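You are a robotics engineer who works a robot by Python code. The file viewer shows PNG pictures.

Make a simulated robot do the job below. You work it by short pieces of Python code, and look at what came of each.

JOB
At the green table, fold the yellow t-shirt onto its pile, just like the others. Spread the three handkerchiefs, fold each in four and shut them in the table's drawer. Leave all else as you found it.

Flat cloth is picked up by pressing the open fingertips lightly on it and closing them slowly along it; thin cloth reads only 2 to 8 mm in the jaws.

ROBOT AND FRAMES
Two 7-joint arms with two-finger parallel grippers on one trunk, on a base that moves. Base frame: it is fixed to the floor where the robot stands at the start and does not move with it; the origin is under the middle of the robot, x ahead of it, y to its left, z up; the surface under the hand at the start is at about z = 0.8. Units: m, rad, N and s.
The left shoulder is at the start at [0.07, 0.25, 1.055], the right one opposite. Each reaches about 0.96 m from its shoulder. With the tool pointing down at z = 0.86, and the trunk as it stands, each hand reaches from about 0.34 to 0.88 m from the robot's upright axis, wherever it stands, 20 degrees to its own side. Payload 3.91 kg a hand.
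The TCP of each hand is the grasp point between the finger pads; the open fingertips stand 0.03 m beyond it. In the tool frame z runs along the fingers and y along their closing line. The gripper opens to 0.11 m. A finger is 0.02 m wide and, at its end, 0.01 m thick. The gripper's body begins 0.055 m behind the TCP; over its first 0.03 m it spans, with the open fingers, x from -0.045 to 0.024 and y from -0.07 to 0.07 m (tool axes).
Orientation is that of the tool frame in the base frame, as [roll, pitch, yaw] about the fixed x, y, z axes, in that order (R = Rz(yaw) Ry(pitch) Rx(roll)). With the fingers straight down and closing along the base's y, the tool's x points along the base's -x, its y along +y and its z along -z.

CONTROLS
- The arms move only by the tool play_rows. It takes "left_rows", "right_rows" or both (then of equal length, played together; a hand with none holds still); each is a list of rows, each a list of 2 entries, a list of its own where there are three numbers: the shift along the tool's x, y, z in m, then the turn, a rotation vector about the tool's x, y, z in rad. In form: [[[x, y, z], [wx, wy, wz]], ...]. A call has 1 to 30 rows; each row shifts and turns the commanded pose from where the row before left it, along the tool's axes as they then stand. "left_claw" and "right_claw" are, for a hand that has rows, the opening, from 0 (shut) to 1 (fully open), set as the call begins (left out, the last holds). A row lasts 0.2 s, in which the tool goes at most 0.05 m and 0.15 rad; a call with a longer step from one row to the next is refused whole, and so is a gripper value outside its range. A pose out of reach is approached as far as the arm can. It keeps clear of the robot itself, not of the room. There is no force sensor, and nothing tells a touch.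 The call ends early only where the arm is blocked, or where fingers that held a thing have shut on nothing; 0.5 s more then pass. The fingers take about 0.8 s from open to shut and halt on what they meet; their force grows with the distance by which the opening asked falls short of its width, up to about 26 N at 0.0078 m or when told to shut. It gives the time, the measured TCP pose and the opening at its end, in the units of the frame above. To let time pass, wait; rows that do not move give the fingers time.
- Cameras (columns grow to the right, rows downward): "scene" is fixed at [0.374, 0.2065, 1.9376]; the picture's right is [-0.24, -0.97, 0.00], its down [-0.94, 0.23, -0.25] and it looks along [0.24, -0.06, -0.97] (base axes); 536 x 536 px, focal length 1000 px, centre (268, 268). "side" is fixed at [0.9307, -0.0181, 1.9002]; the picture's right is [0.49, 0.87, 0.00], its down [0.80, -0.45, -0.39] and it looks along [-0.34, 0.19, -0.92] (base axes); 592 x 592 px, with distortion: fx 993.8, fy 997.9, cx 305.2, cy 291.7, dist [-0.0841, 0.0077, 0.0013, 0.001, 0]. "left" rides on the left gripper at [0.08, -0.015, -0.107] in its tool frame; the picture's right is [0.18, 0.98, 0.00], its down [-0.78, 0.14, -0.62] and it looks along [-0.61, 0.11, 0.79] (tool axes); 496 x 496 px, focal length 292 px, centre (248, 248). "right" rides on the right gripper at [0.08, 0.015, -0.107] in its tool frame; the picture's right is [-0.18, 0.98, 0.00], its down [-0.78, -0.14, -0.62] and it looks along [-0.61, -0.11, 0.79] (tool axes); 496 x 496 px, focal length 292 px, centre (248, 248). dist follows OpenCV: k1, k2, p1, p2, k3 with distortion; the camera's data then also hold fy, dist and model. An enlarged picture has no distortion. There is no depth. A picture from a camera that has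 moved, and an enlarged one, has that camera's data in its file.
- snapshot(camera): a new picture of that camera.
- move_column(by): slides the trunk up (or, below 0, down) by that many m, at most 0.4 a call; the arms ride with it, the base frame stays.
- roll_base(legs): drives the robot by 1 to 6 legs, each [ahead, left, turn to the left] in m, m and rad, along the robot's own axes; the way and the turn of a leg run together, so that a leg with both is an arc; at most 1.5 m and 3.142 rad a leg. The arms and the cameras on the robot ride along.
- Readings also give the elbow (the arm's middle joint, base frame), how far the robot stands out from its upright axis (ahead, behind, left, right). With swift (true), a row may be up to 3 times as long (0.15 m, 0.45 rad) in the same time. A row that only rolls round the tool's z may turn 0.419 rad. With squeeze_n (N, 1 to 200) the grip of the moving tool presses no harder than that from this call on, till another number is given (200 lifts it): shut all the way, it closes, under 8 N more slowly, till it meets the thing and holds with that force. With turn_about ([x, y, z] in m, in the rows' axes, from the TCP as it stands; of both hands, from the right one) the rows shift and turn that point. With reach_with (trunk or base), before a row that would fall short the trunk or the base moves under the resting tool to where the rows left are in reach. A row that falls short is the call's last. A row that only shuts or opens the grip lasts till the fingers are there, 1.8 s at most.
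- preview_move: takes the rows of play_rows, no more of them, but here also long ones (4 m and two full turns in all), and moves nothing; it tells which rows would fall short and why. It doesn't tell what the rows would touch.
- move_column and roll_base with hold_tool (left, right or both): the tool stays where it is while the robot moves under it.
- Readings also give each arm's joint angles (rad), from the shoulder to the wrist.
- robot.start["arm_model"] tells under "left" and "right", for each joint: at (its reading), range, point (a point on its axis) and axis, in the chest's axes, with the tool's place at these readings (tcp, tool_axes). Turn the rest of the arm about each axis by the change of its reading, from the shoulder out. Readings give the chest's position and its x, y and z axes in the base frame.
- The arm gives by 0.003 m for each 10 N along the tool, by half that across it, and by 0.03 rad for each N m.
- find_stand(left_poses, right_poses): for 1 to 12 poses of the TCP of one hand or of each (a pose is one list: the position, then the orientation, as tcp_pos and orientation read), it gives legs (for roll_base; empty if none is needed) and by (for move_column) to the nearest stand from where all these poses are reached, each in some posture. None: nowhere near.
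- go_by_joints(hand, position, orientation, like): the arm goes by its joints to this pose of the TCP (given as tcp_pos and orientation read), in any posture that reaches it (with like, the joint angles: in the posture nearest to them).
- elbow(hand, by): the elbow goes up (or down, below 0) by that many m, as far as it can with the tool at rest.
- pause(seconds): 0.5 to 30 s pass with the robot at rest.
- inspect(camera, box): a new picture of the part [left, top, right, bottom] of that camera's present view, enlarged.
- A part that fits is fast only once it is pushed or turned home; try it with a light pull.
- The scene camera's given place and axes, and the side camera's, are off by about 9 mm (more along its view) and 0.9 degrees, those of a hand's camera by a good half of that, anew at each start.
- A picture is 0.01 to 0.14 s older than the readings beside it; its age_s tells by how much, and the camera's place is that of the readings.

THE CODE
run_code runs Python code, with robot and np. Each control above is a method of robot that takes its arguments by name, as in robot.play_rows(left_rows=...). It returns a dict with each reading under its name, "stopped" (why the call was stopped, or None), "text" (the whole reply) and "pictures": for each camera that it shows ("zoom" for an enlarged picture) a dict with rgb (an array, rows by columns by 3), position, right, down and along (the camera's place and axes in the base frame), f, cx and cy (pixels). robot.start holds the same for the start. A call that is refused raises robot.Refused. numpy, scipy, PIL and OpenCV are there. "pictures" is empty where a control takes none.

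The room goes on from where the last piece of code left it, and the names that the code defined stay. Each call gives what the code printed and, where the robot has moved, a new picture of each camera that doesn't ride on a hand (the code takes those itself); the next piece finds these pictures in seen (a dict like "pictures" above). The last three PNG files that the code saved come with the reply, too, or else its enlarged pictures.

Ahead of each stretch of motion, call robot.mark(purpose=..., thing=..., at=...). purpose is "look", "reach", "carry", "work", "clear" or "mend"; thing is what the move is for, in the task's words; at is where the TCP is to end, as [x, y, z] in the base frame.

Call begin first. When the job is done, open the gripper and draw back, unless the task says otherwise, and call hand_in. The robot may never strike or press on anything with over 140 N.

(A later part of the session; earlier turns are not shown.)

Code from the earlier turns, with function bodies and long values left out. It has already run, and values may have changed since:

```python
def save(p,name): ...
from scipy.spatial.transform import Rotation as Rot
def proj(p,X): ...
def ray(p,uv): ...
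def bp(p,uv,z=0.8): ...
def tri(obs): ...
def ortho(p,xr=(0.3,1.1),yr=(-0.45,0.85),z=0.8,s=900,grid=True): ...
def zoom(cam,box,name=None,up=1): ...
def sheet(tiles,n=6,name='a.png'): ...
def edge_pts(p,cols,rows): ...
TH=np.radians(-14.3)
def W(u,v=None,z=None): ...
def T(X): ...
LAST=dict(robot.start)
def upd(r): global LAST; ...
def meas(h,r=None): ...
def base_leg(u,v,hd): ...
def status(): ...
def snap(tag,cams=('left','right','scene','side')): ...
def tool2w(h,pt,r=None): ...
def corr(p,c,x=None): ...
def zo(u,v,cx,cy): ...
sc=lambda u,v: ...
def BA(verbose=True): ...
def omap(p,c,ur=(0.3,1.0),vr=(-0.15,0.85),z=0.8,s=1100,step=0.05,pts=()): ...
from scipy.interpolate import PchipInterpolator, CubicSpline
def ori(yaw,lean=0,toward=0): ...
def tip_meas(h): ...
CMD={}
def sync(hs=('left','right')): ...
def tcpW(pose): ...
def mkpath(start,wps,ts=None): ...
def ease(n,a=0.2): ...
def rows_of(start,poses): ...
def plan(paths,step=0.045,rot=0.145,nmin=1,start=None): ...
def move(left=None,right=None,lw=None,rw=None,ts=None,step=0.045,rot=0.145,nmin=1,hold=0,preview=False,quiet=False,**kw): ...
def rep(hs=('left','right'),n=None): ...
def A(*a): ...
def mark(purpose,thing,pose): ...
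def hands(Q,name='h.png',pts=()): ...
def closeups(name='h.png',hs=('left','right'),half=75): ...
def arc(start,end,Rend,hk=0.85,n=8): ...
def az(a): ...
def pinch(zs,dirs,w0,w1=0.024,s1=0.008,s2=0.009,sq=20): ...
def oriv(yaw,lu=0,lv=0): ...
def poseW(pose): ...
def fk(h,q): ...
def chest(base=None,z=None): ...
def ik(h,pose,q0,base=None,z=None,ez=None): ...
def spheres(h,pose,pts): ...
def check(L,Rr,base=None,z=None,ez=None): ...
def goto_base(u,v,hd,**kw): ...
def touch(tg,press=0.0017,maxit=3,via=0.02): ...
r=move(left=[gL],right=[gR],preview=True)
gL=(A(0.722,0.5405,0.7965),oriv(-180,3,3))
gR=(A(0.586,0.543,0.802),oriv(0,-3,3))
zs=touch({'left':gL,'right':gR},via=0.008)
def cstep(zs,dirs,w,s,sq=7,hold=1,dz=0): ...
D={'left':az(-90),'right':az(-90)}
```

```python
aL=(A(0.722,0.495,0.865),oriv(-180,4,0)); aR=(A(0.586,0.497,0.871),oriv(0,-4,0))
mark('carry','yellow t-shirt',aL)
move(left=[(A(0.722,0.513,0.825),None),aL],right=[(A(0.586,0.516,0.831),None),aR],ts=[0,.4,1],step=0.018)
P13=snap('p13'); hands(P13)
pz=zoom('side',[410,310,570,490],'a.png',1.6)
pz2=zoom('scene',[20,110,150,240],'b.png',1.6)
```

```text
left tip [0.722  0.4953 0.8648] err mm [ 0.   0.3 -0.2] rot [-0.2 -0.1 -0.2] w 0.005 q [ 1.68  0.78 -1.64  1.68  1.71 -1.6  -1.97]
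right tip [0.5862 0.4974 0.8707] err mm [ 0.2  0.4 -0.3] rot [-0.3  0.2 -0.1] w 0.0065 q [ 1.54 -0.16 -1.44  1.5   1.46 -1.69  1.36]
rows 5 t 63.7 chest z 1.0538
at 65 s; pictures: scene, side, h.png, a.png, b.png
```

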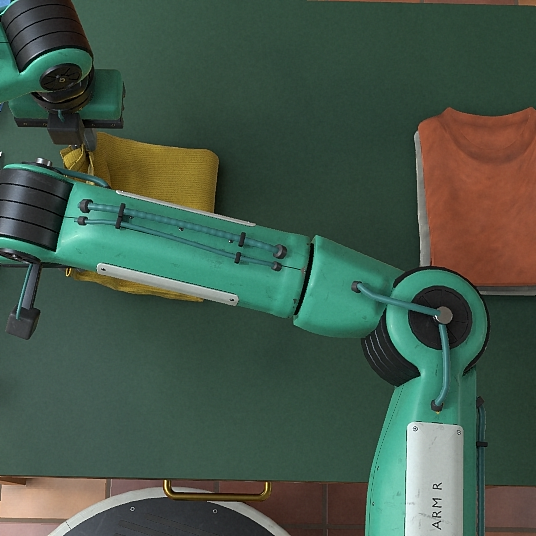

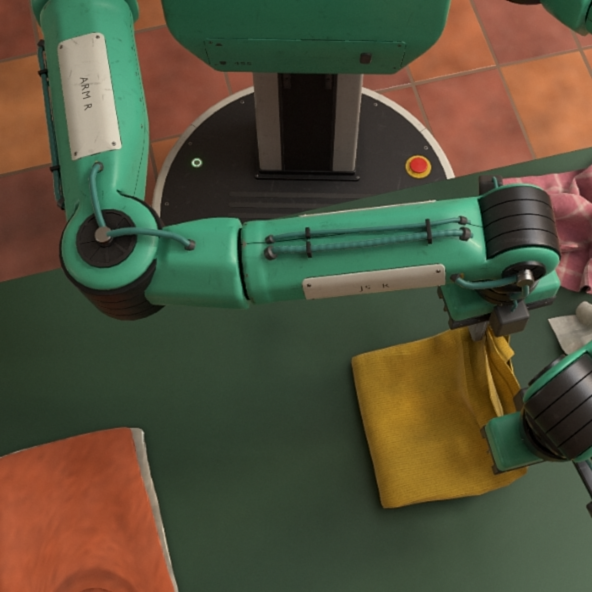

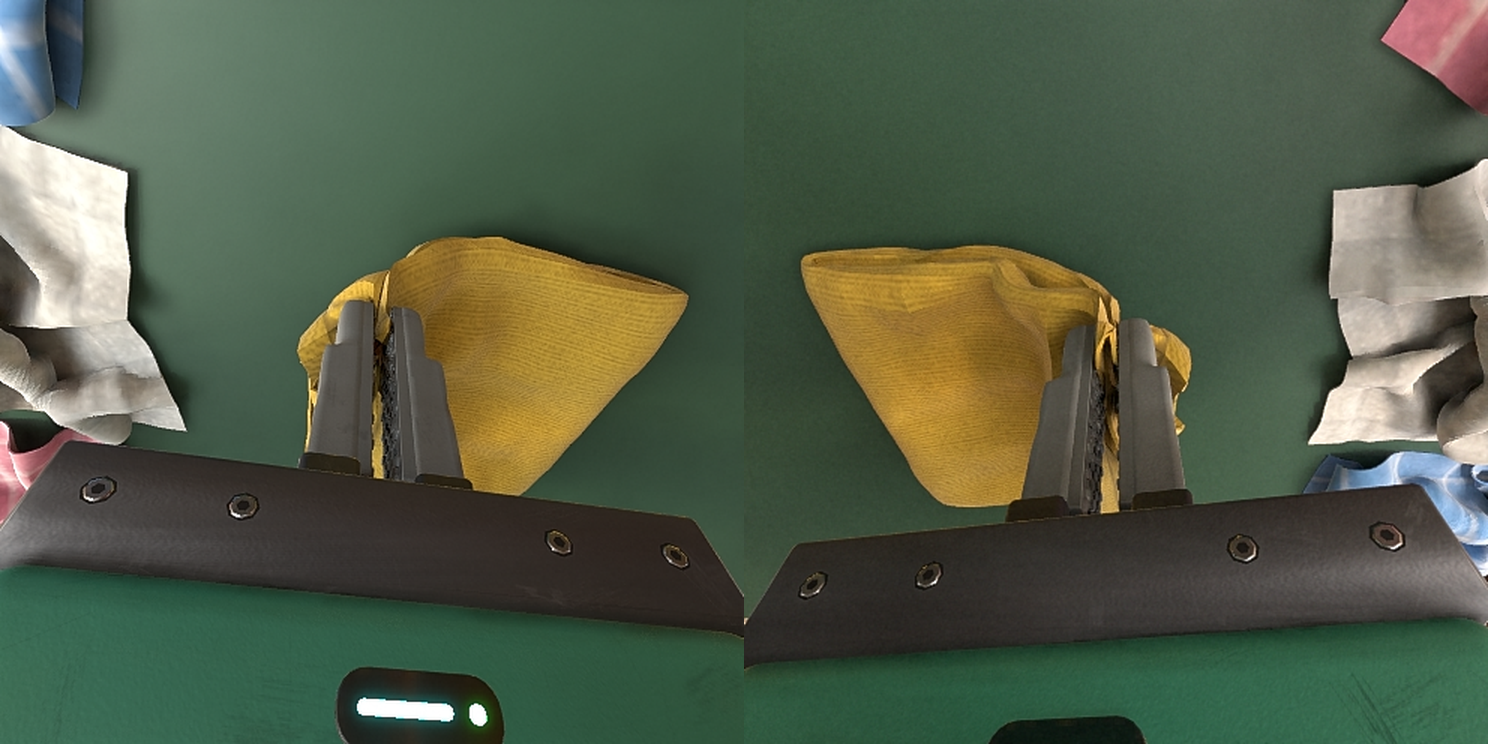

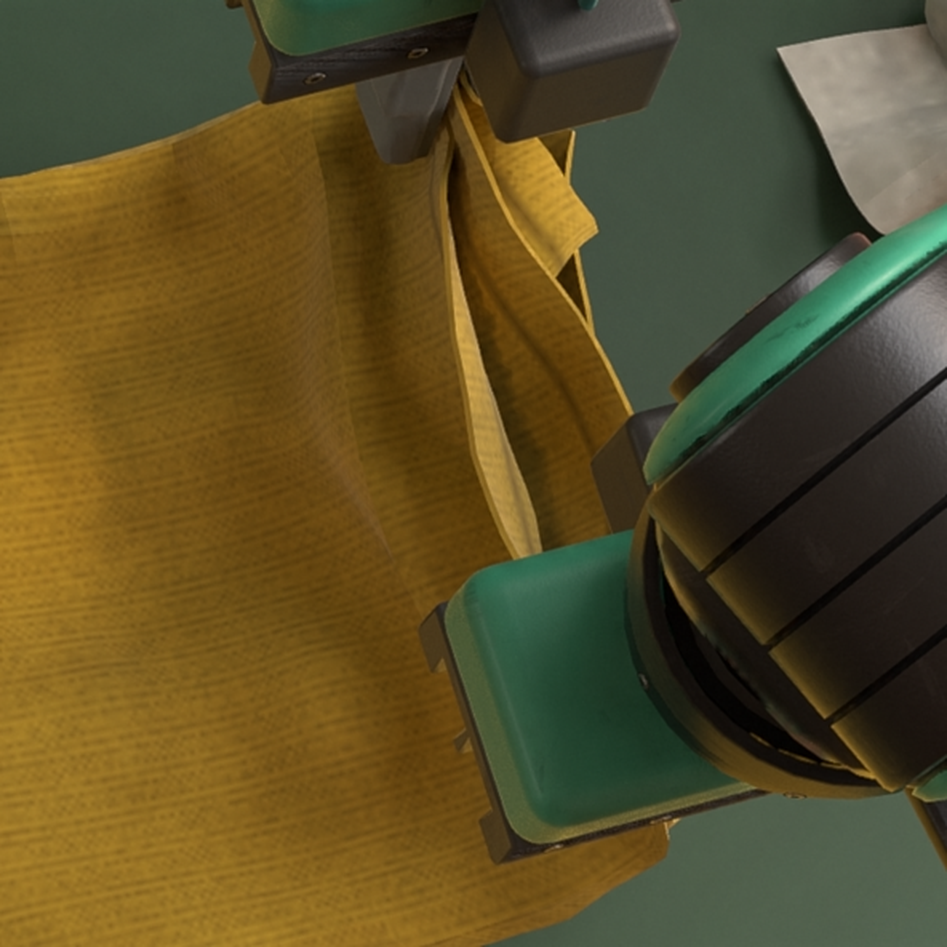

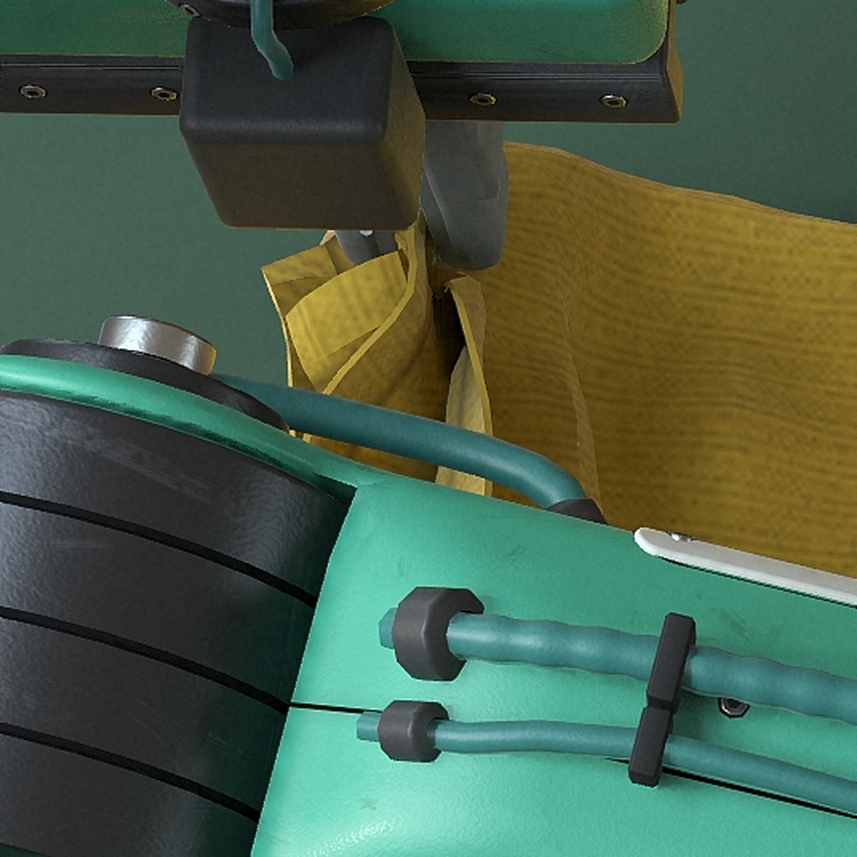

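```python
def pair(c,ang,half,lean=0,splay=4,dzL=-0.003,dzR=0.003):
    """c: midpoint of tips; ang: azimuth from right tip to left tip; lean toward ang-90 (deg)"""
    e=az(ang); f=az(ang-90); c=np.array(c,float)
    lL=f*lean+e*splay; lR=f*lean-e*splay
    return (c+e*half+A(0,0,dzL),oriv(ang-180,lL[0],lL[1])),(c-e*half+A(0,0,dzR),oriv(ang,lR[0],lR[1]))
def pairpath(keys,ts):
    f=PchipInterpolator(ts,np.array(keys,float))
    def mk(i):
        def g(t):
            k=f(np.clip(t,0,1)); return pair(k[:3],*k[3:])[i]
        return g
    return mk(0),mk(1)
PB=(0.085,0.10,-6)
# pre-lay pose in the pile stand, expressed in the present stand
c_t=A(0.565,0.010,1.05); 
x,y,hd=LAST['robot x, y, heading']; b0=T([x,y,0]); h0=np.degrees(hd-TH)
rel=Rot.from_euler('z',-PB[2],degrees=True).apply(c_t-A(PB[0],PB[1],0)); c_now=b0+Rot.from_euler('z',h0,degrees=True).apply(rel); ang_now=91.5+h0-PB[2]
print(c_now,ang_now)
keys=[[0.654,0.496,0.868,0,0.068,0,4],[0.654,0.43,0.955,0,0.068,0,4],[0.645,0.37,1.02,10,0.068,0,4],[*c_now,ang_now,0.068,0,4]]
fL,fR=pairpath(keys,[0,0.22,0.42,1])
print(fL(0)[0],CMD['left'][0],fR(0)[0],CMD['right'][0])
check([fL(t) for t in(0,.3,.6,.8,1)],[fR(t) for t in(0,.3,.6,.8,1)],ez=0.05)
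r=move(left=fL,right=fR,step=0.025,rot=0.11,preview=True)
E=[pair(c_t,91.5,0.068),pair((0.68,0.012,0.96),91.5,0.068,15),pair((0.75,0.014,0.853),91.5,0.068,30)]
check([e[0] for e in E],[e[1] for e in E],base=PB,ez=0.03)
```

```text
[0.53291024 0.2528432  1.05      ] 81.3186452990402
[0.722 0.496 0.865] [0.722 0.495 0.865] [0.586 0.496 0.871] [0.586 0.497 0.871]
[0.722 0.496 0.865] clr 0.038 10 11 err 0.000 0.000 [ 1.7  0.8 -1.7  1.7  1.8 -1.5 -2. ] [ 1.7 -0.2 -1.6  1.5  1.6 -1.5  1.4]
[0.72  0.408 0.983] clr 0.043 10 11 err 0.000 0.000 [ 1.7  0.6 -1.4  1.5  1.7 -1.9 -1.8] [ 1.7  0.  -1.3  1.6  1.6 -1.8  1.3]
[0.687 0.356 1.033] clr 0.051 11 11 err 0.000 0.000 [ 1.7  0.4 -1.2  1.5  1.7 -2.  -1.3] [ 1.7  0.3 -1.2  1.7  1.7 -1.9  0.8]
[0.631 0.337 1.043] clr 0.051 11 11 err 0.000 0.000 [ 1.7  0.4 -1.2  1.6  1.8 -2.  -0.7] [ 1.7  0.4 -1.1  1.8  1.8 -2.   0.3]
[0.543 0.32  1.047] clr 0.051 11 11 err 0.000 0.000 [ 1.7  0.4 -1.1  1.8  1.8 -1.9  0.1] [ 1.7  0.5 -1.1  1.8  1.9 -2.  -0.3]
28 rows: every row is in reach
[0.563 0.078 1.047] clr 0.051 11 11 err 0.000 0.000 [ 1.6  0.3 -1.   1.8  1.8 -2.   0.1] [ 1.6  0.5 -1.1  1.8  1.8 -2.  -0.3]
[0.678 0.08  0.957] clr 0.050 11 11 err 0.000 0.000 [ 1.6  0.3 -1.4  1.4  1.9 -1.8 -0.3] [ 1.6  0.4 -1.4  1.3  1.8 -1.9 -0.7]
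[0.748 0.082 0.85 ] clr 0.049 11 11 err 0.000 0.000 [ 1.7  0.2 -1.8  0.8  2.2 -1.8 -0.8] [ 1.7  0.1 -1.9  0.7  2.1 -1.9 -1.1]
at 65 s; pictures: scene, side
```

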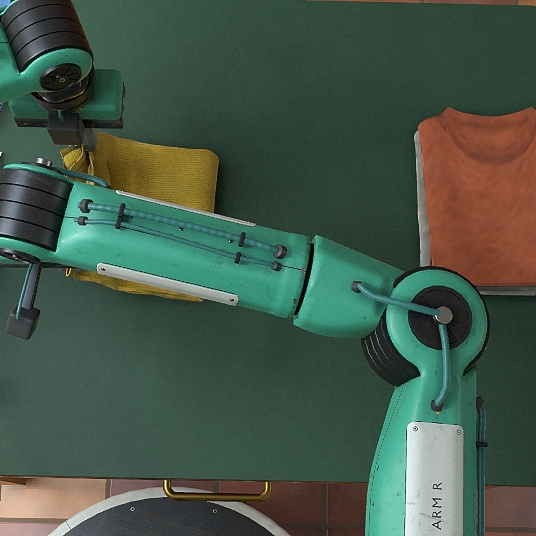

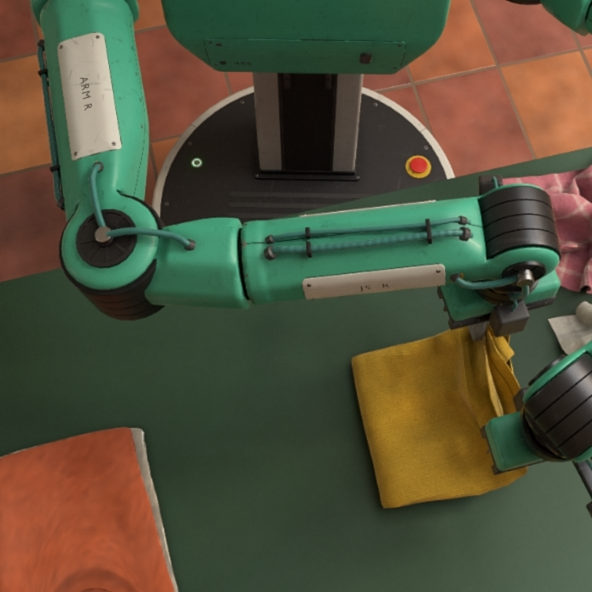

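```python
c_now[2]=1.045
keys=[[0.654,0.496,0.868,0,0.068,0,4],[0.654,0.43,0.955,0,0.068,0,4],[0.645,0.37,1.015,10,0.068,0,4],[*c_now,ang_now,0.068,-6,4]]
fL,fR=pairpath(keys,[0,0.22,0.42,1])
mark('carry','yellow t-shirt',fL(1))
move(left=fL,right=fR,step=0.025,rot=0.11)
P14=snap('p14'); hands(P14)
```

```text
left tip [0.5423 0.3198 1.0413] err mm [-0.9 -0.3 -0.7] rot [ 0.1  0.2 -0.1] w 0.0046 q [ 2.1   0.43 -1.6   1.89  1.98 -1.54  0.01]
right tip [0.5228 0.1862 1.0477] err mm [ 0.2  0.6 -0.3] rot [ 0.   0.3 -0.2] w 0.0065 q [ 1.85  0.63 -1.31  1.93  1.87 -1.78 -0.33]
rows 28 t 72.0 chest z 1.0537
at 72 s; pictures: scene, side, h.png
```

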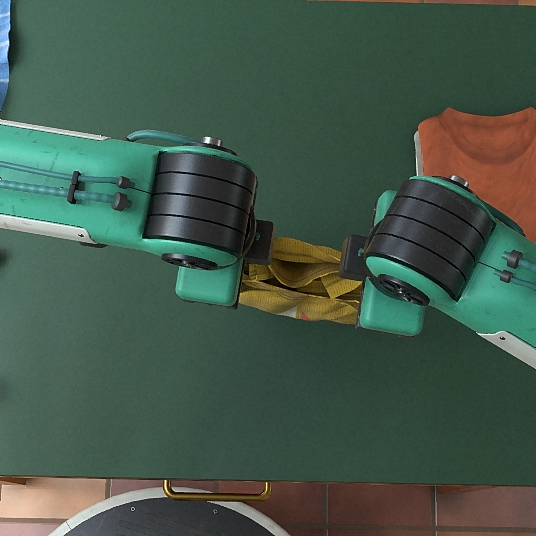

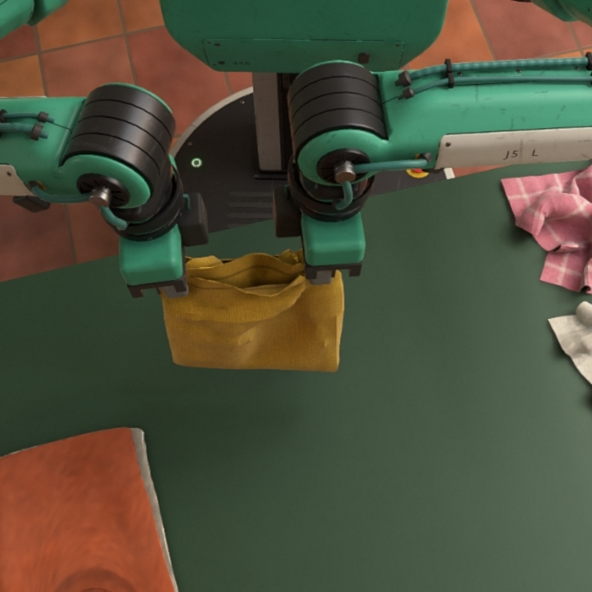

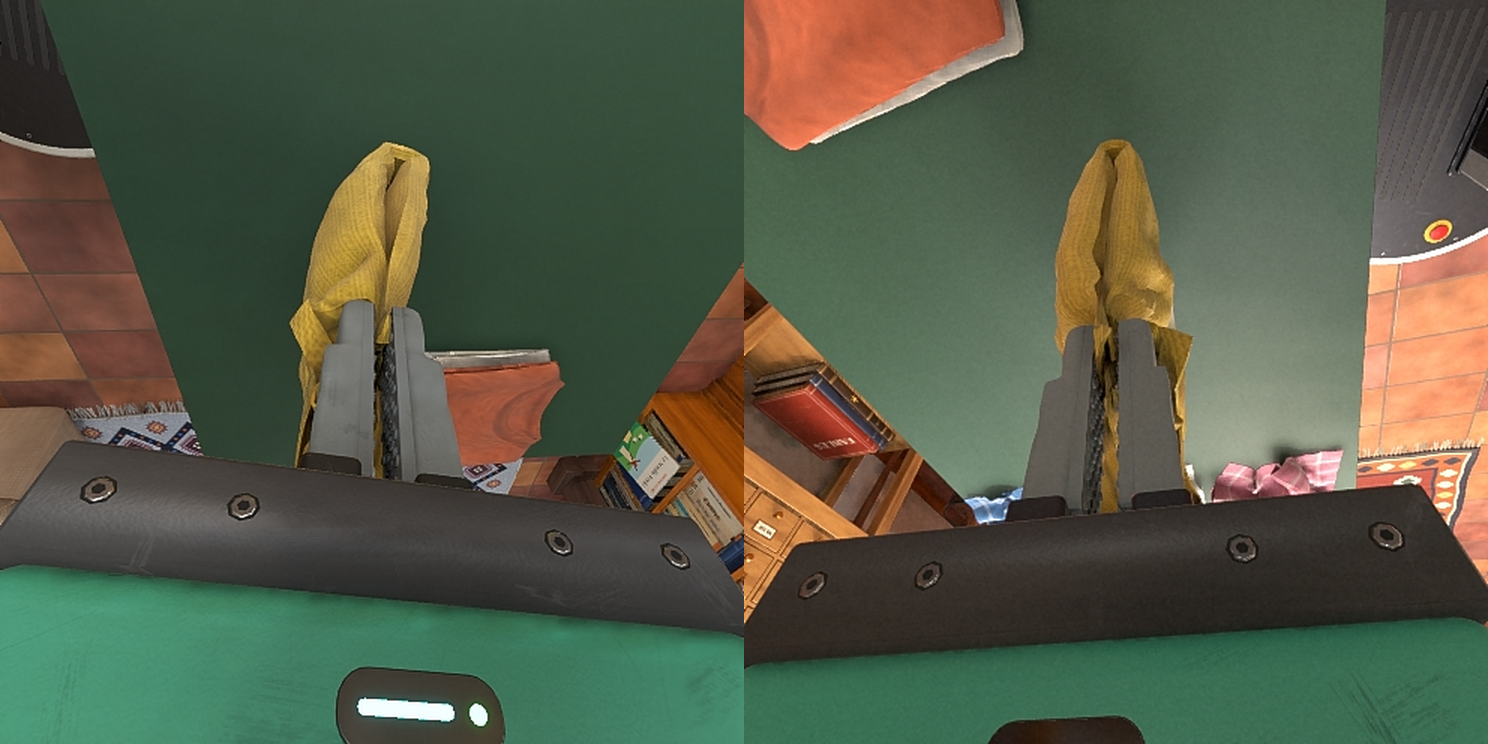

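```python
def C(Q,c): return corr(Q[c],c)
bl,e1=tri([(C(P14,'left'),(402/1.5,145/1.5)),(C(P14,'side'),(338,371))]); br,e2=tri([(C(P14,'right'),(369/1.5,142/1.5)),(C(P14,'side'),(176,365))])
print(T(bl).round(3),e1,T(br).round(3),e2)
if min(bl[2],br[2])>0.848:
    robot.mark(purpose='carry',thing='yellow t-shirt',at=W(0.563,0.078,1.075).tolist())
    goto_base(*PB)
    P15=snap('p15'); hands(P15)
```

```text
[0.578 0.329 0.845] [0.004732992793188343, 0.004732992793188378] [0.535 0.161 0.864] [0.0014165567209693398, 0.001416556720969382]
at 72 s; pictures: none, as the robot has not moved
```

```python
robot.mark(purpose='carry',thing='yellow t-shirt',at=W(0.563,0.078,1.075).tolist())
goto_base(*PB)
P15=snap('p15'); hands(P15)
```

```text
left uvz [0.5614 0.0815 1.0711] x [-0.02  1.   -0.07] z [ 0.1  -0.06 -0.99] w 0.0046 q [2.096, 0.433, -1.599, 1.89, 1.977, -1.538, 0.014] elb [0.52 0.46 1.24]
right uvz [ 0.5667 -0.0576  1.0773] x [ 0.03 -1.   -0.07] z [ 0.1   0.07 -0.99] w 0.0065 q [1.847, 0.632, -1.309, 1.932, 1.866, -1.778, -0.328] elb [ 0.43 -0.4   1.15]
base [0.089 0.103] -5.5 chest z 1.0537 t 75.0 stopped None
at 75 s; pictures: scene, side, h.png
```

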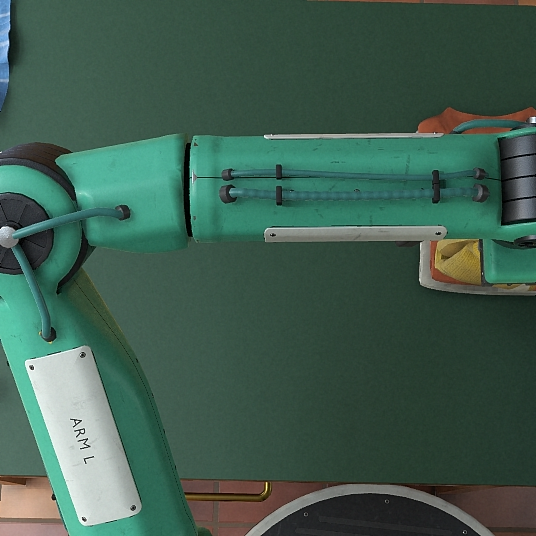

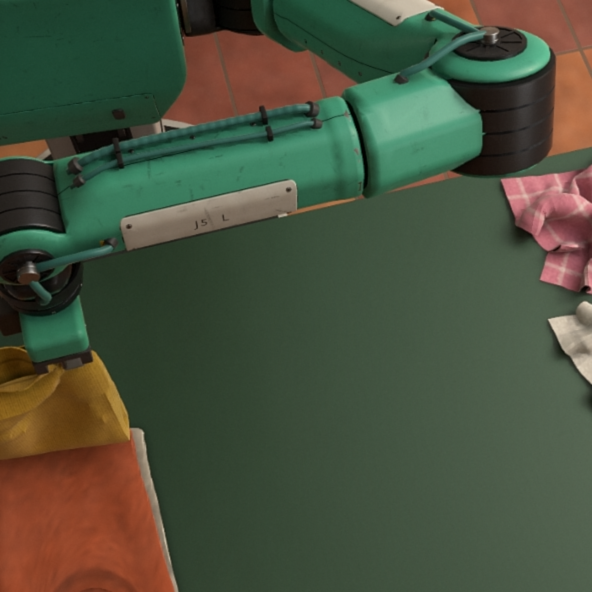

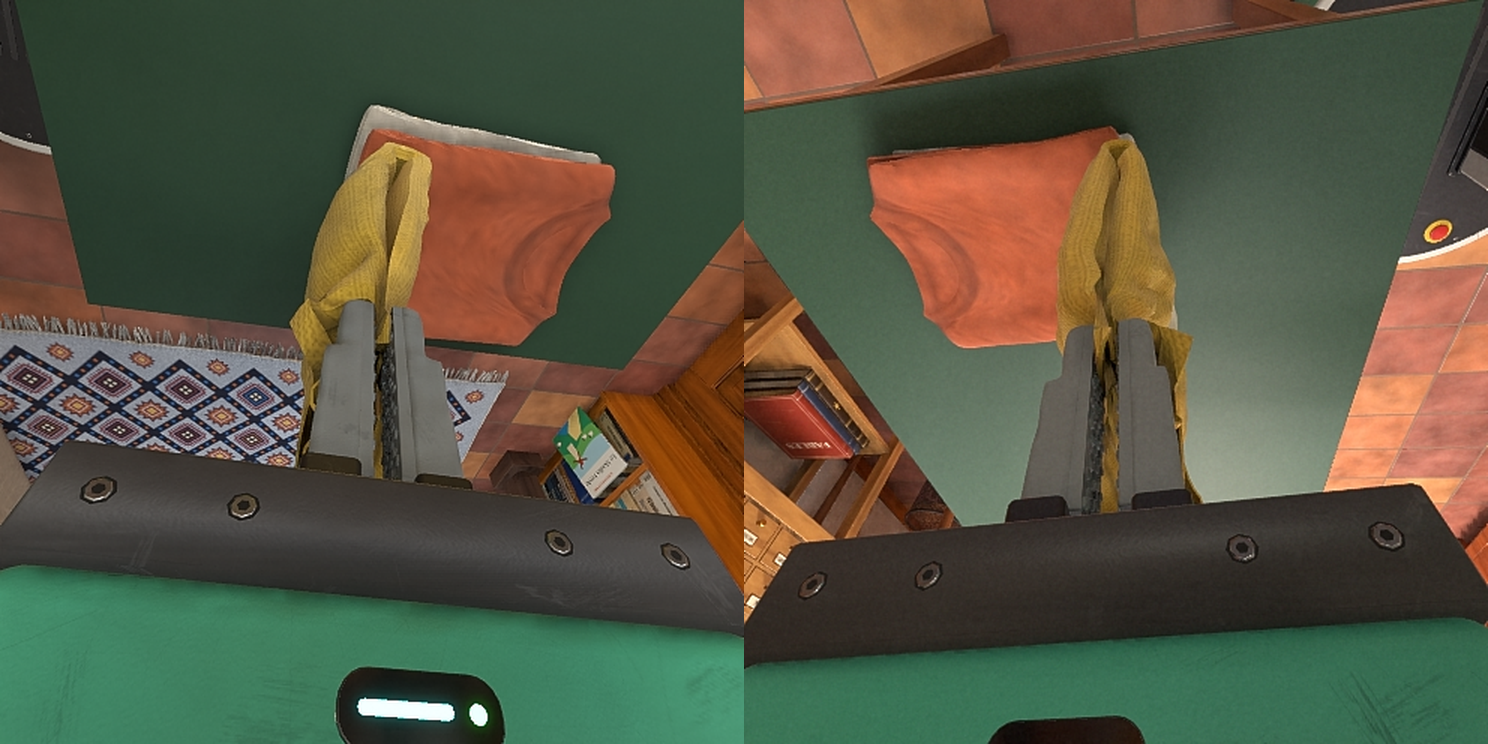

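```python
sheet([omap(P15[c],c,(0.5,0.85),(-0.15,0.18),0.832,2000,0.02) for c in('left','right')],2,'a.png')
pz=zoom('side',[0,330,160,490],'b.png',1.4)
pz2=zoom('scene',[410,220,536,310],'c.png',1.4)
rep()
```

```text
left tip [0.5645 0.0796 1.0413] err mm [0. 0. 0.] rot [0. 0. 0.] w 0.0046 q [ 2.1   0.43 -1.6   1.89  1.98 -1.54  0.01]
right tip [ 0.5696 -0.0554  1.0475] err mm [0. 0. 0.] rot [0. 0. 0.] w 0.0065 q [ 1.85  0.63 -1.31  1.93  1.87 -1.78 -0.33]
rows None t 75.0 chest z 1.0537
at 75 s; pictures: a.png, b.png, c.png
```

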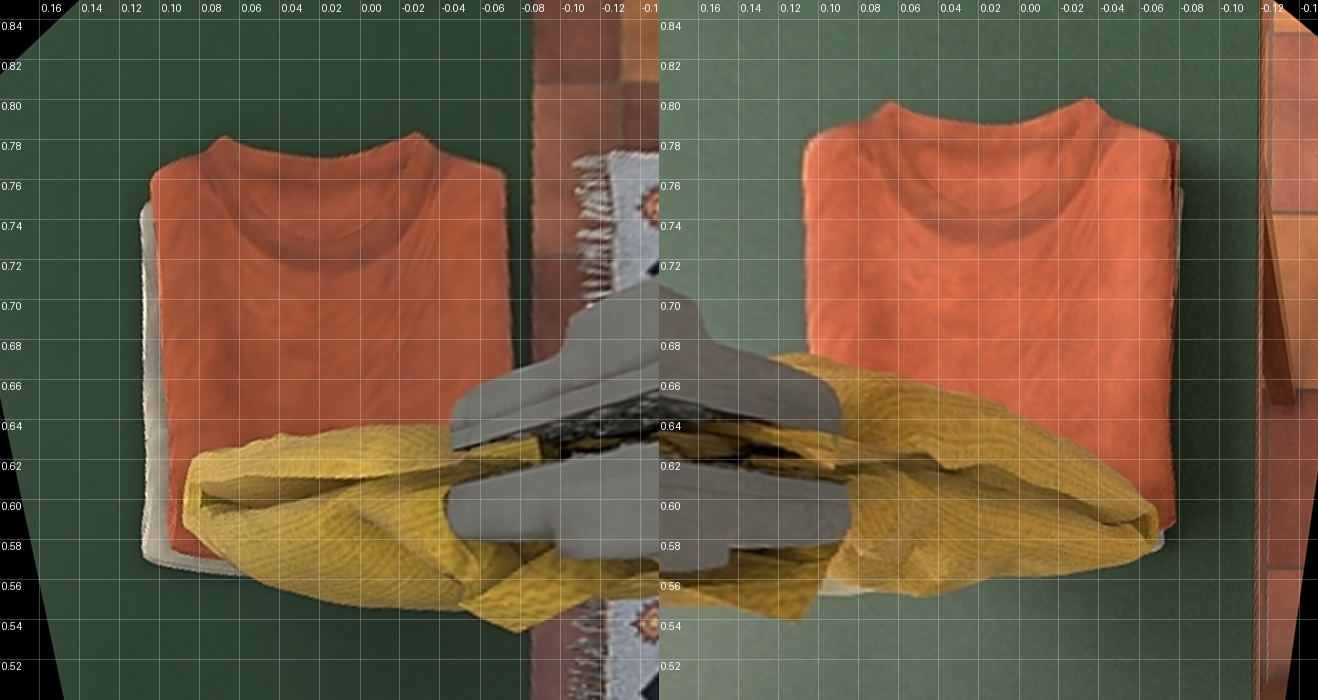

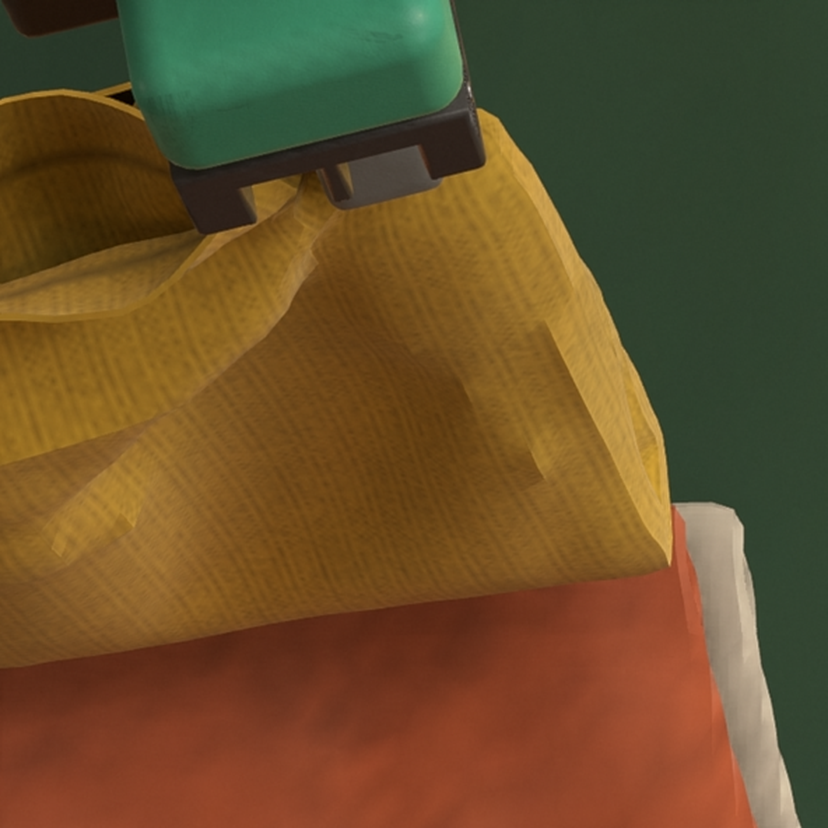

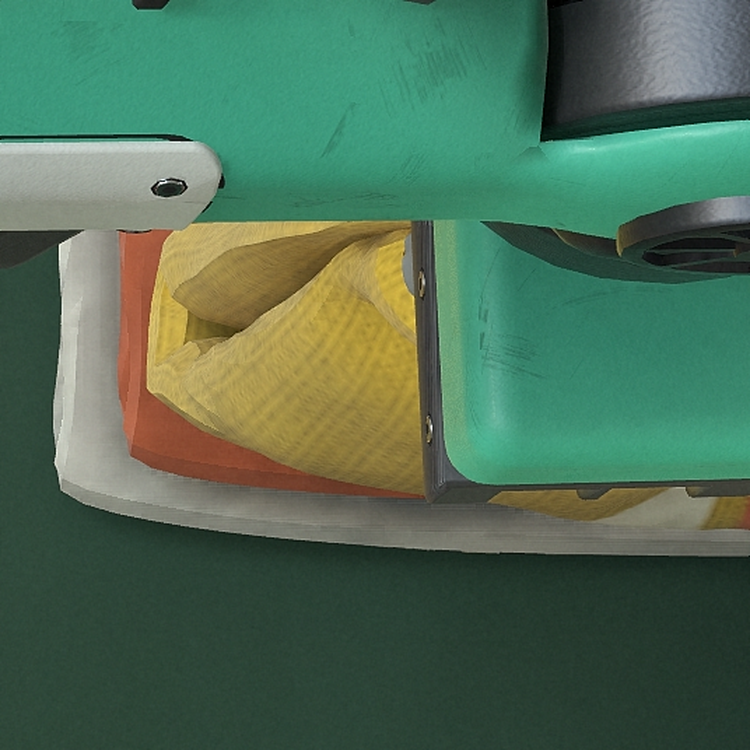

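```python
keys=[[0.567,0.012,1.0444,92.2,0.0676,-6,4],[0.555,0.011,1.022,94,0.068,-5,4],[0.585,0.012,1.006,94.5,0.068,0,4],[0.64,0.014,0.983,94.5,0.068,8,4],[0.697,0.016,0.937,94.5,0.068,18,4],[0.728,0.017,0.888,94.5,0.068,26,4],[0.738,0.017,0.866,94.5,0.068,28,4]]
d=np.r_[0,np.cumsum(np.linalg.norm(np.diff(np.array(keys)[:,:3],axis=0),axis=1))]
fL,fR=pairpath(keys,d/d[-1])
r=move(left=fL,right=fR,step=0.022,preview=True)
if 'every row' in r['text']:
    mark('carry','yellow t-shirt',fL(1))
    move(left=fL,right=fR,step=0.022)
    P16=snap('p16'); hands(P16)
    sheet([omap(P16[c],c,(0.5,0.85),(-0.12,0.18),0.848,2000,0.02) for c in('scene','side')],2,'a.png')
```

```text
18 rows: every row is in reach
left tip [0.7326 0.0851 0.8629] err mm [-0.1  0.4 -0.1] rot [-0.  -0.3  0.1] w 0.0046 q [ 1.65  0.23 -1.7   1.03  2.13 -1.72 -0.59]
right tip [ 0.7437 -0.0501  0.869 ] err mm [0.4 0.7 0. ] rot [ 0.  -0.2  0. ] w 0.0065 q [ 1.65  0.18 -1.71  0.86  2.01 -1.91 -1.03]
rows 18 t 79.5 chest z 1.0535
at 80 s; pictures: scene, side, h.png, a.png
```

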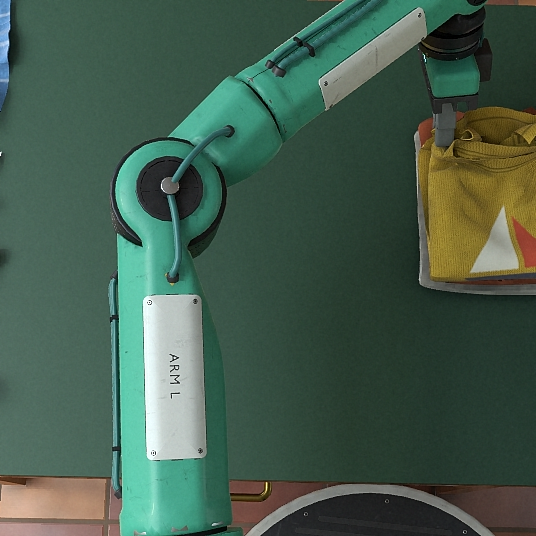

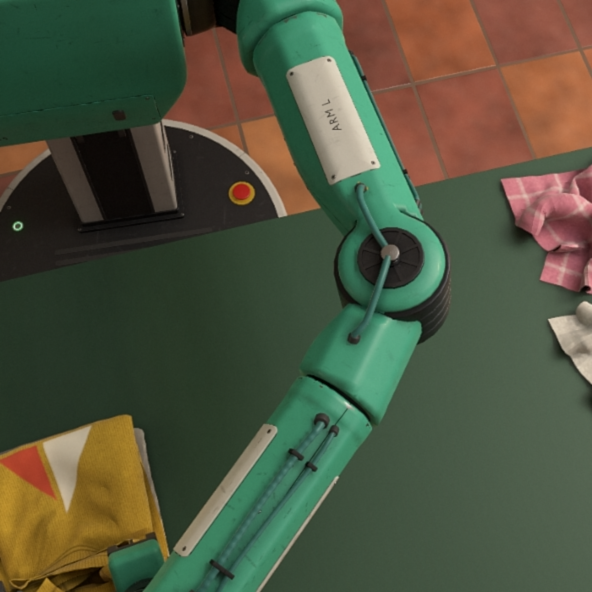

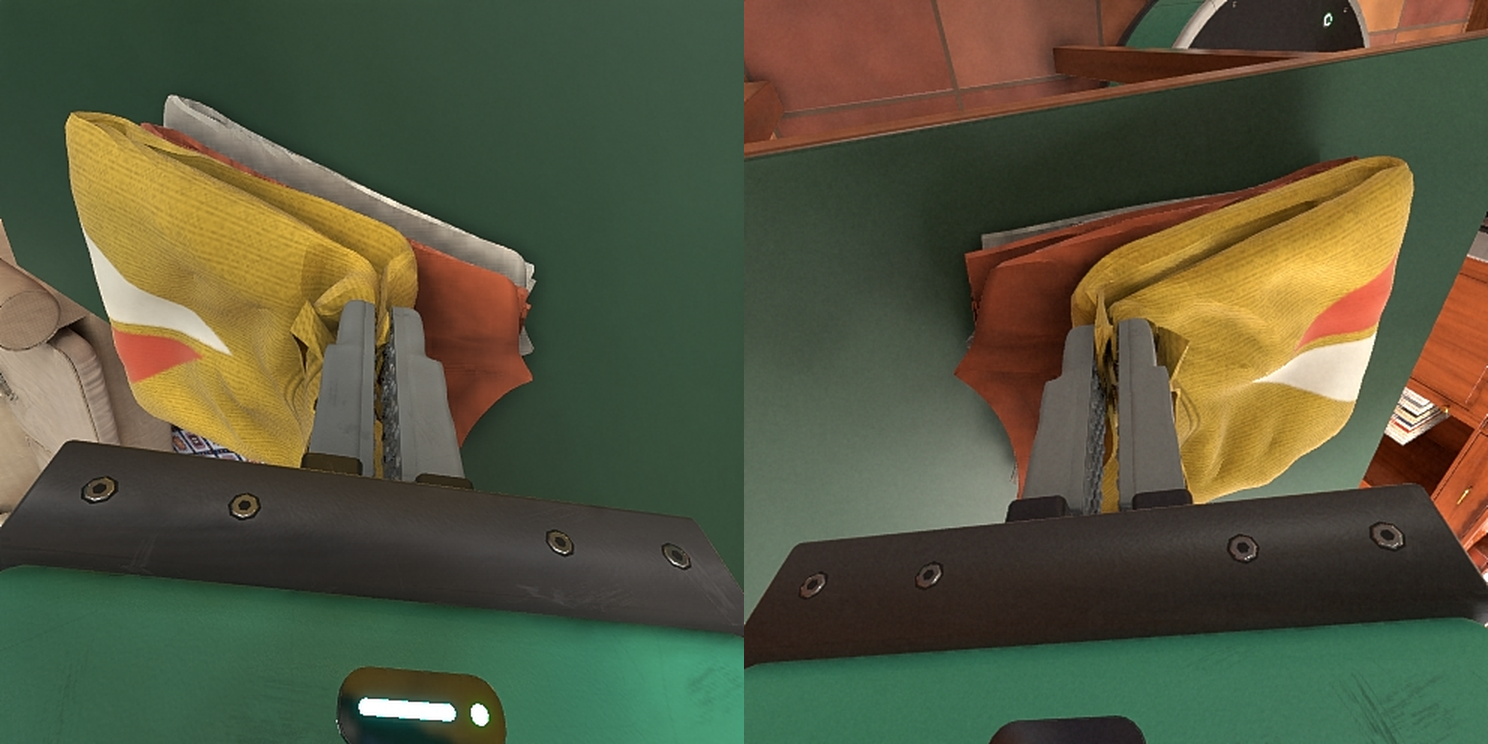

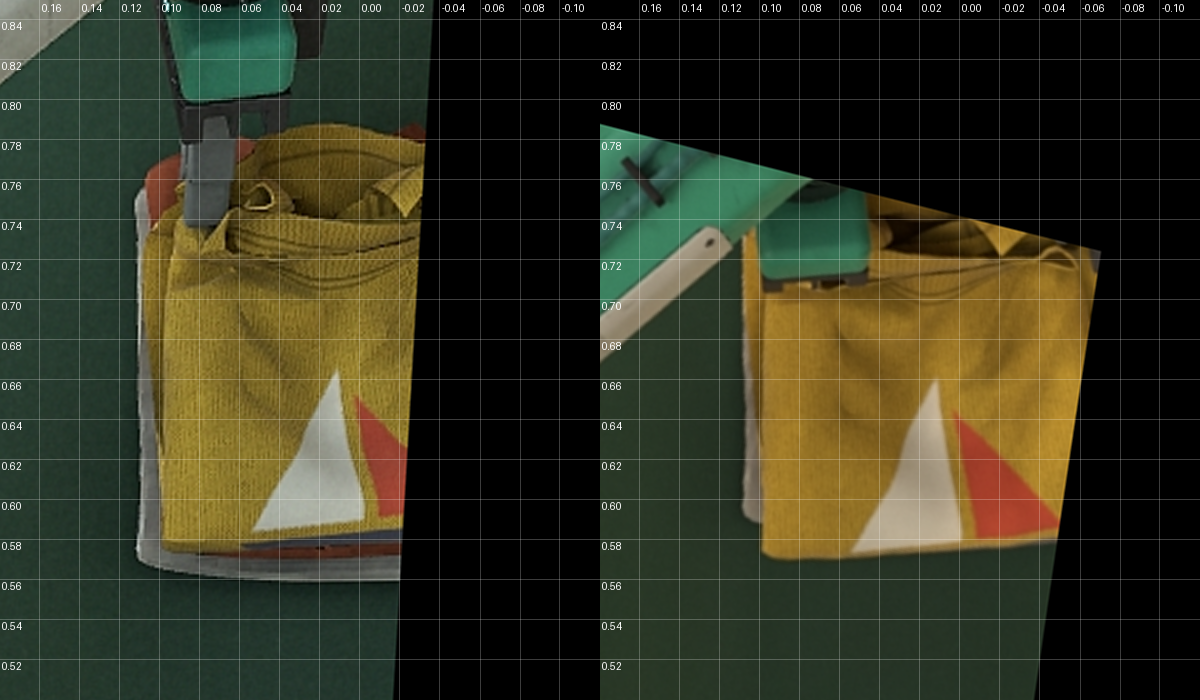

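```python
e=pair((0.744,0.016,0.857),94.5,0.068,28)
mark('carry','yellow t-shirt',e[0])
move(left=[e[0]],right=[e[1]],step=0.008)
e2=pair((0.753,0.016,0.857),94.5,0.068,26)
e3=pair((0.785,0.016,0.860),94.5,0.069,18); e4=pair((0.815,0.016,0.875),94.5,0.072,10); e5=pair((0.825,0.016,0.92),94.5,0.075,5)
mark('clear','yellow t-shirt',e5[0])
move(left=[e2[0]],right=[e2[1]],lw=0.024,rw=0.026,hold=1)
closeups('a.png',half=90)
move(left=[e3[0],e4[0],e5[0]],right=[e3[1],e4[1],e5[1]],step=0.018)
P17=snap('p17'); hands(P17)
pz=zoom('scene',[396,90,536,300],'b.png',1.7)
```

```text
left tip [0.7393 0.0844 0.8541] err mm [0.6 0.6 0.1] rot [0.  0.2 0. ] w 0.0046 q [ 1.63  0.21 -1.7   0.98  2.12 -1.74 -0.62]
right tip [ 0.7492 -0.0513  0.8599] err mm [-0.1  0.4 -0.1] rot [ 0.1 -0.2  0. ] w 0.0065 q [ 1.64  0.16 -1.72  0.82  2.   -1.91 -1.06]
rows 2 t 80.8 chest z 1.0535
left tip [0.748  0.0842 0.8546] err mm [0.3 0.4 0.6] rot [-0.2  0.2 -0.1] w 0.0235 q [ 1.64  0.21 -1.71  0.97  2.1  -1.72 -0.63]
right tip [ 0.7579 -0.0507  0.8602] err mm [-0.4  1.1  0.2] rot [-0.1  0.2  0.1] w 0.0254 q [ 1.64  0.15 -1.71  0.8   1.98 -1.89 -1.07]
rows 2 t 81.7 chest z 1.0535
left tip [0.8194 0.0911 0.9172] err mm [0.3 0.4 0.2] rot [-0.2  0.3 -0.1] w 0.0235 q [ 1.77  0.21 -1.73  0.97  1.91 -1.58 -0.65]
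right tip [ 0.831  -0.0576  0.9226] err mm [ 0.1  1.2 -0.4] rot [-0.1  0.   0.2] w 0.0254 q [ 1.74  0.18 -1.69  0.8   1.85 -1.67 -1.12]
rows 8 t 83.7 chest z 1.0538
at 84 s; pictures: scene, side, a.png, h.png, b.png
```

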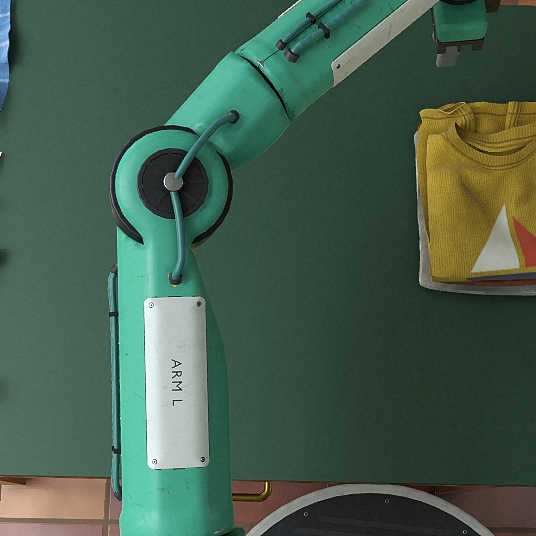

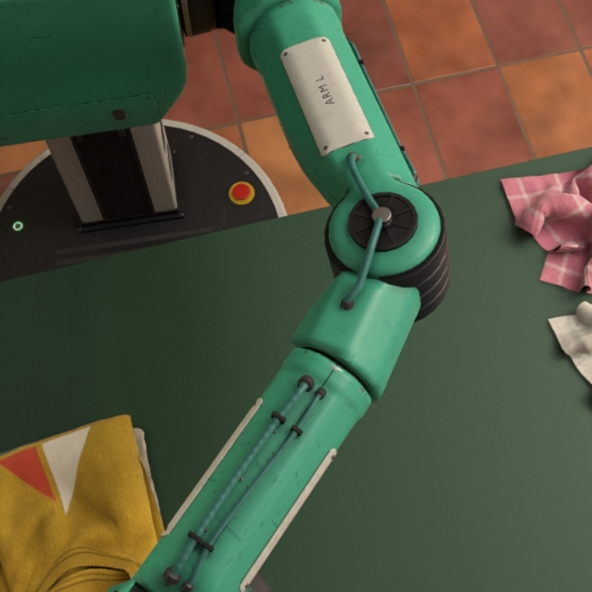

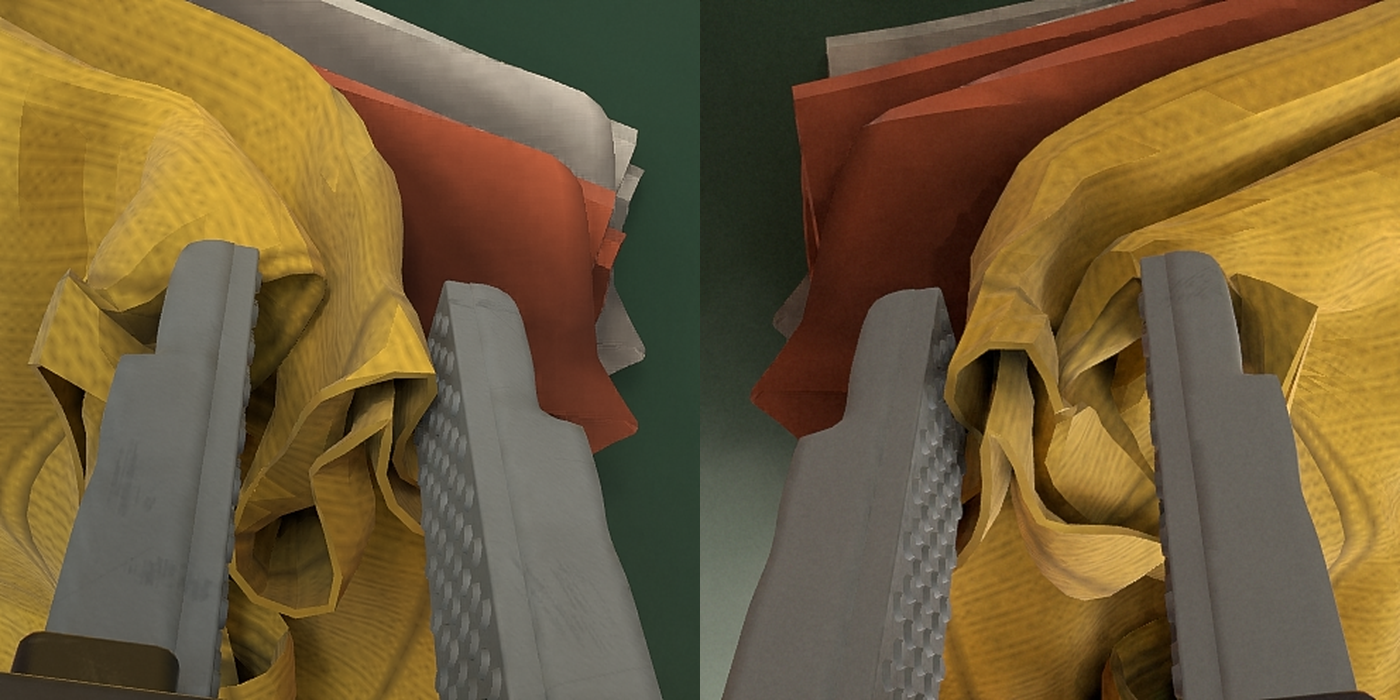

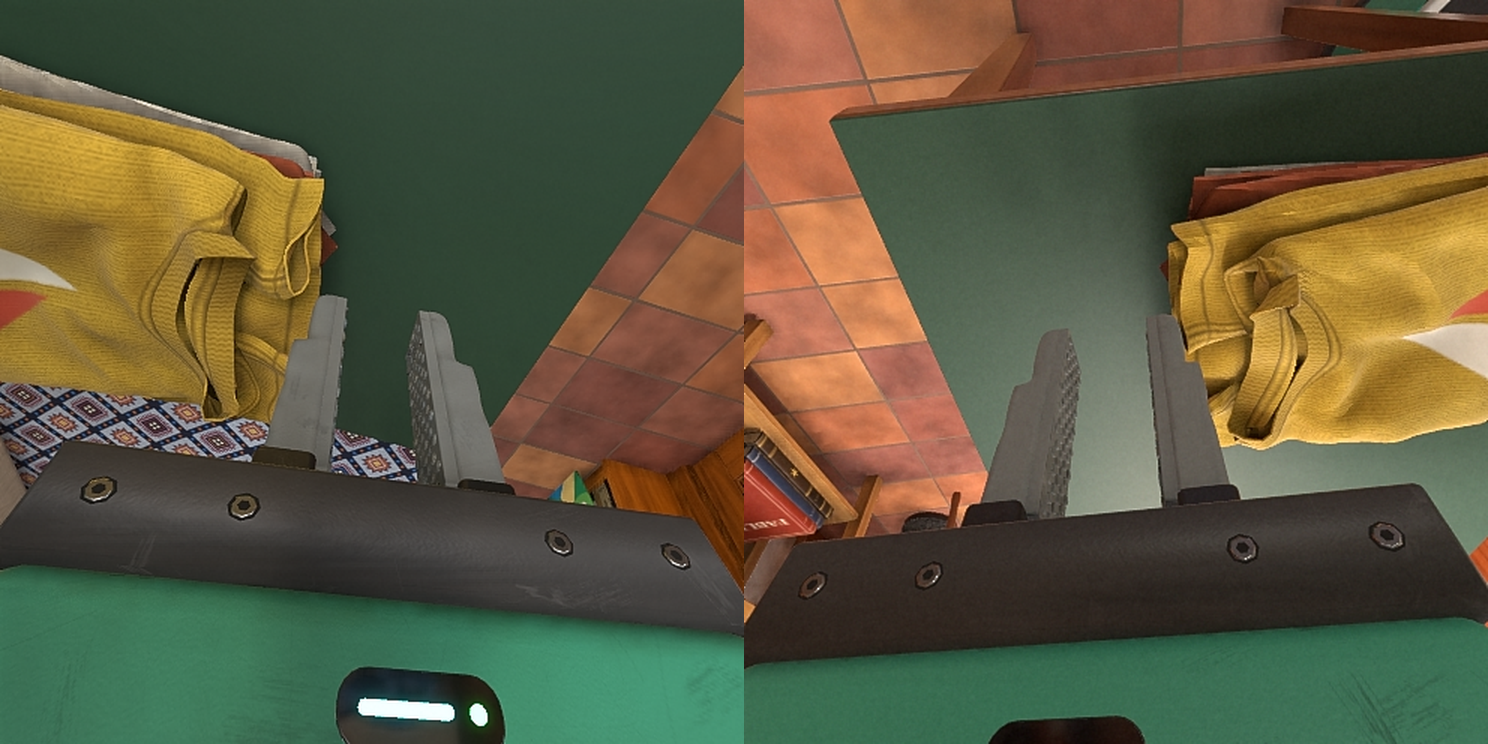

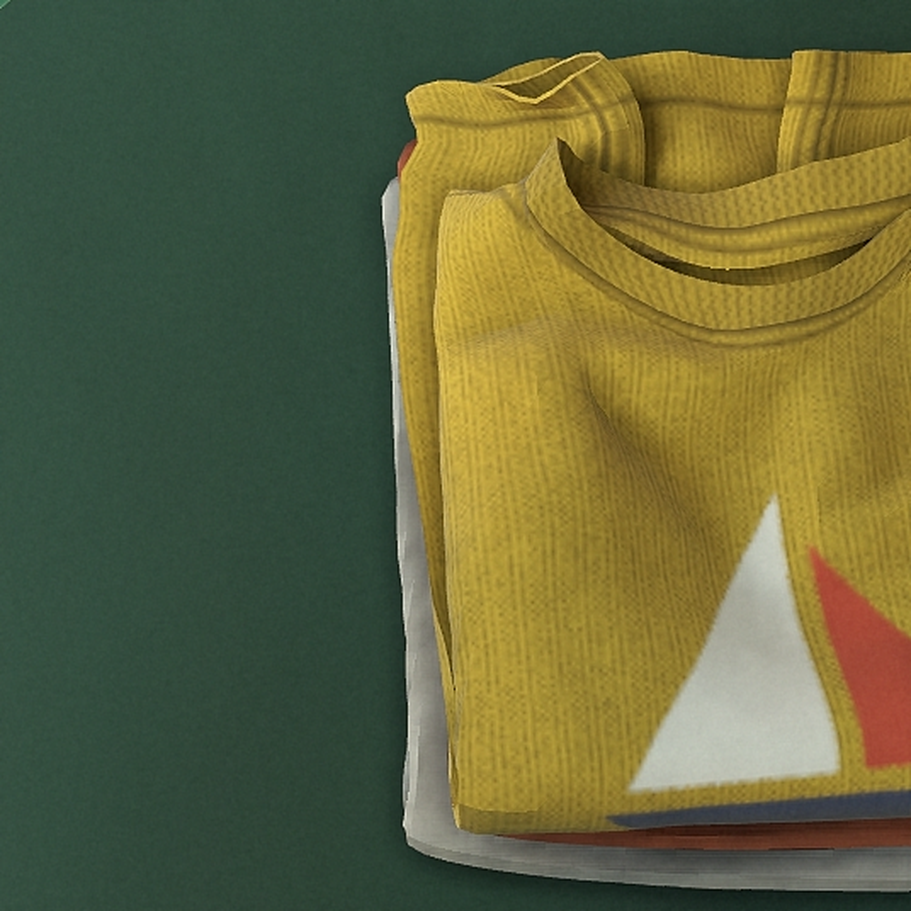

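```python
sheet([omap(P17[c],c,(0.55,0.85),(-0.12,0.14),0.85,2600,0.02) for c in('left','right')],2,'a.png')
omap(P17['scene'],'scene',(0.55,0.85),(-0.12,0.14),0.85,2600,0.02).save('b.png')
pz=zoom('right',[260,100,460,300],'c.png',2)
```

```text
at 84 s; pictures: a.png, b.png, c.png
```

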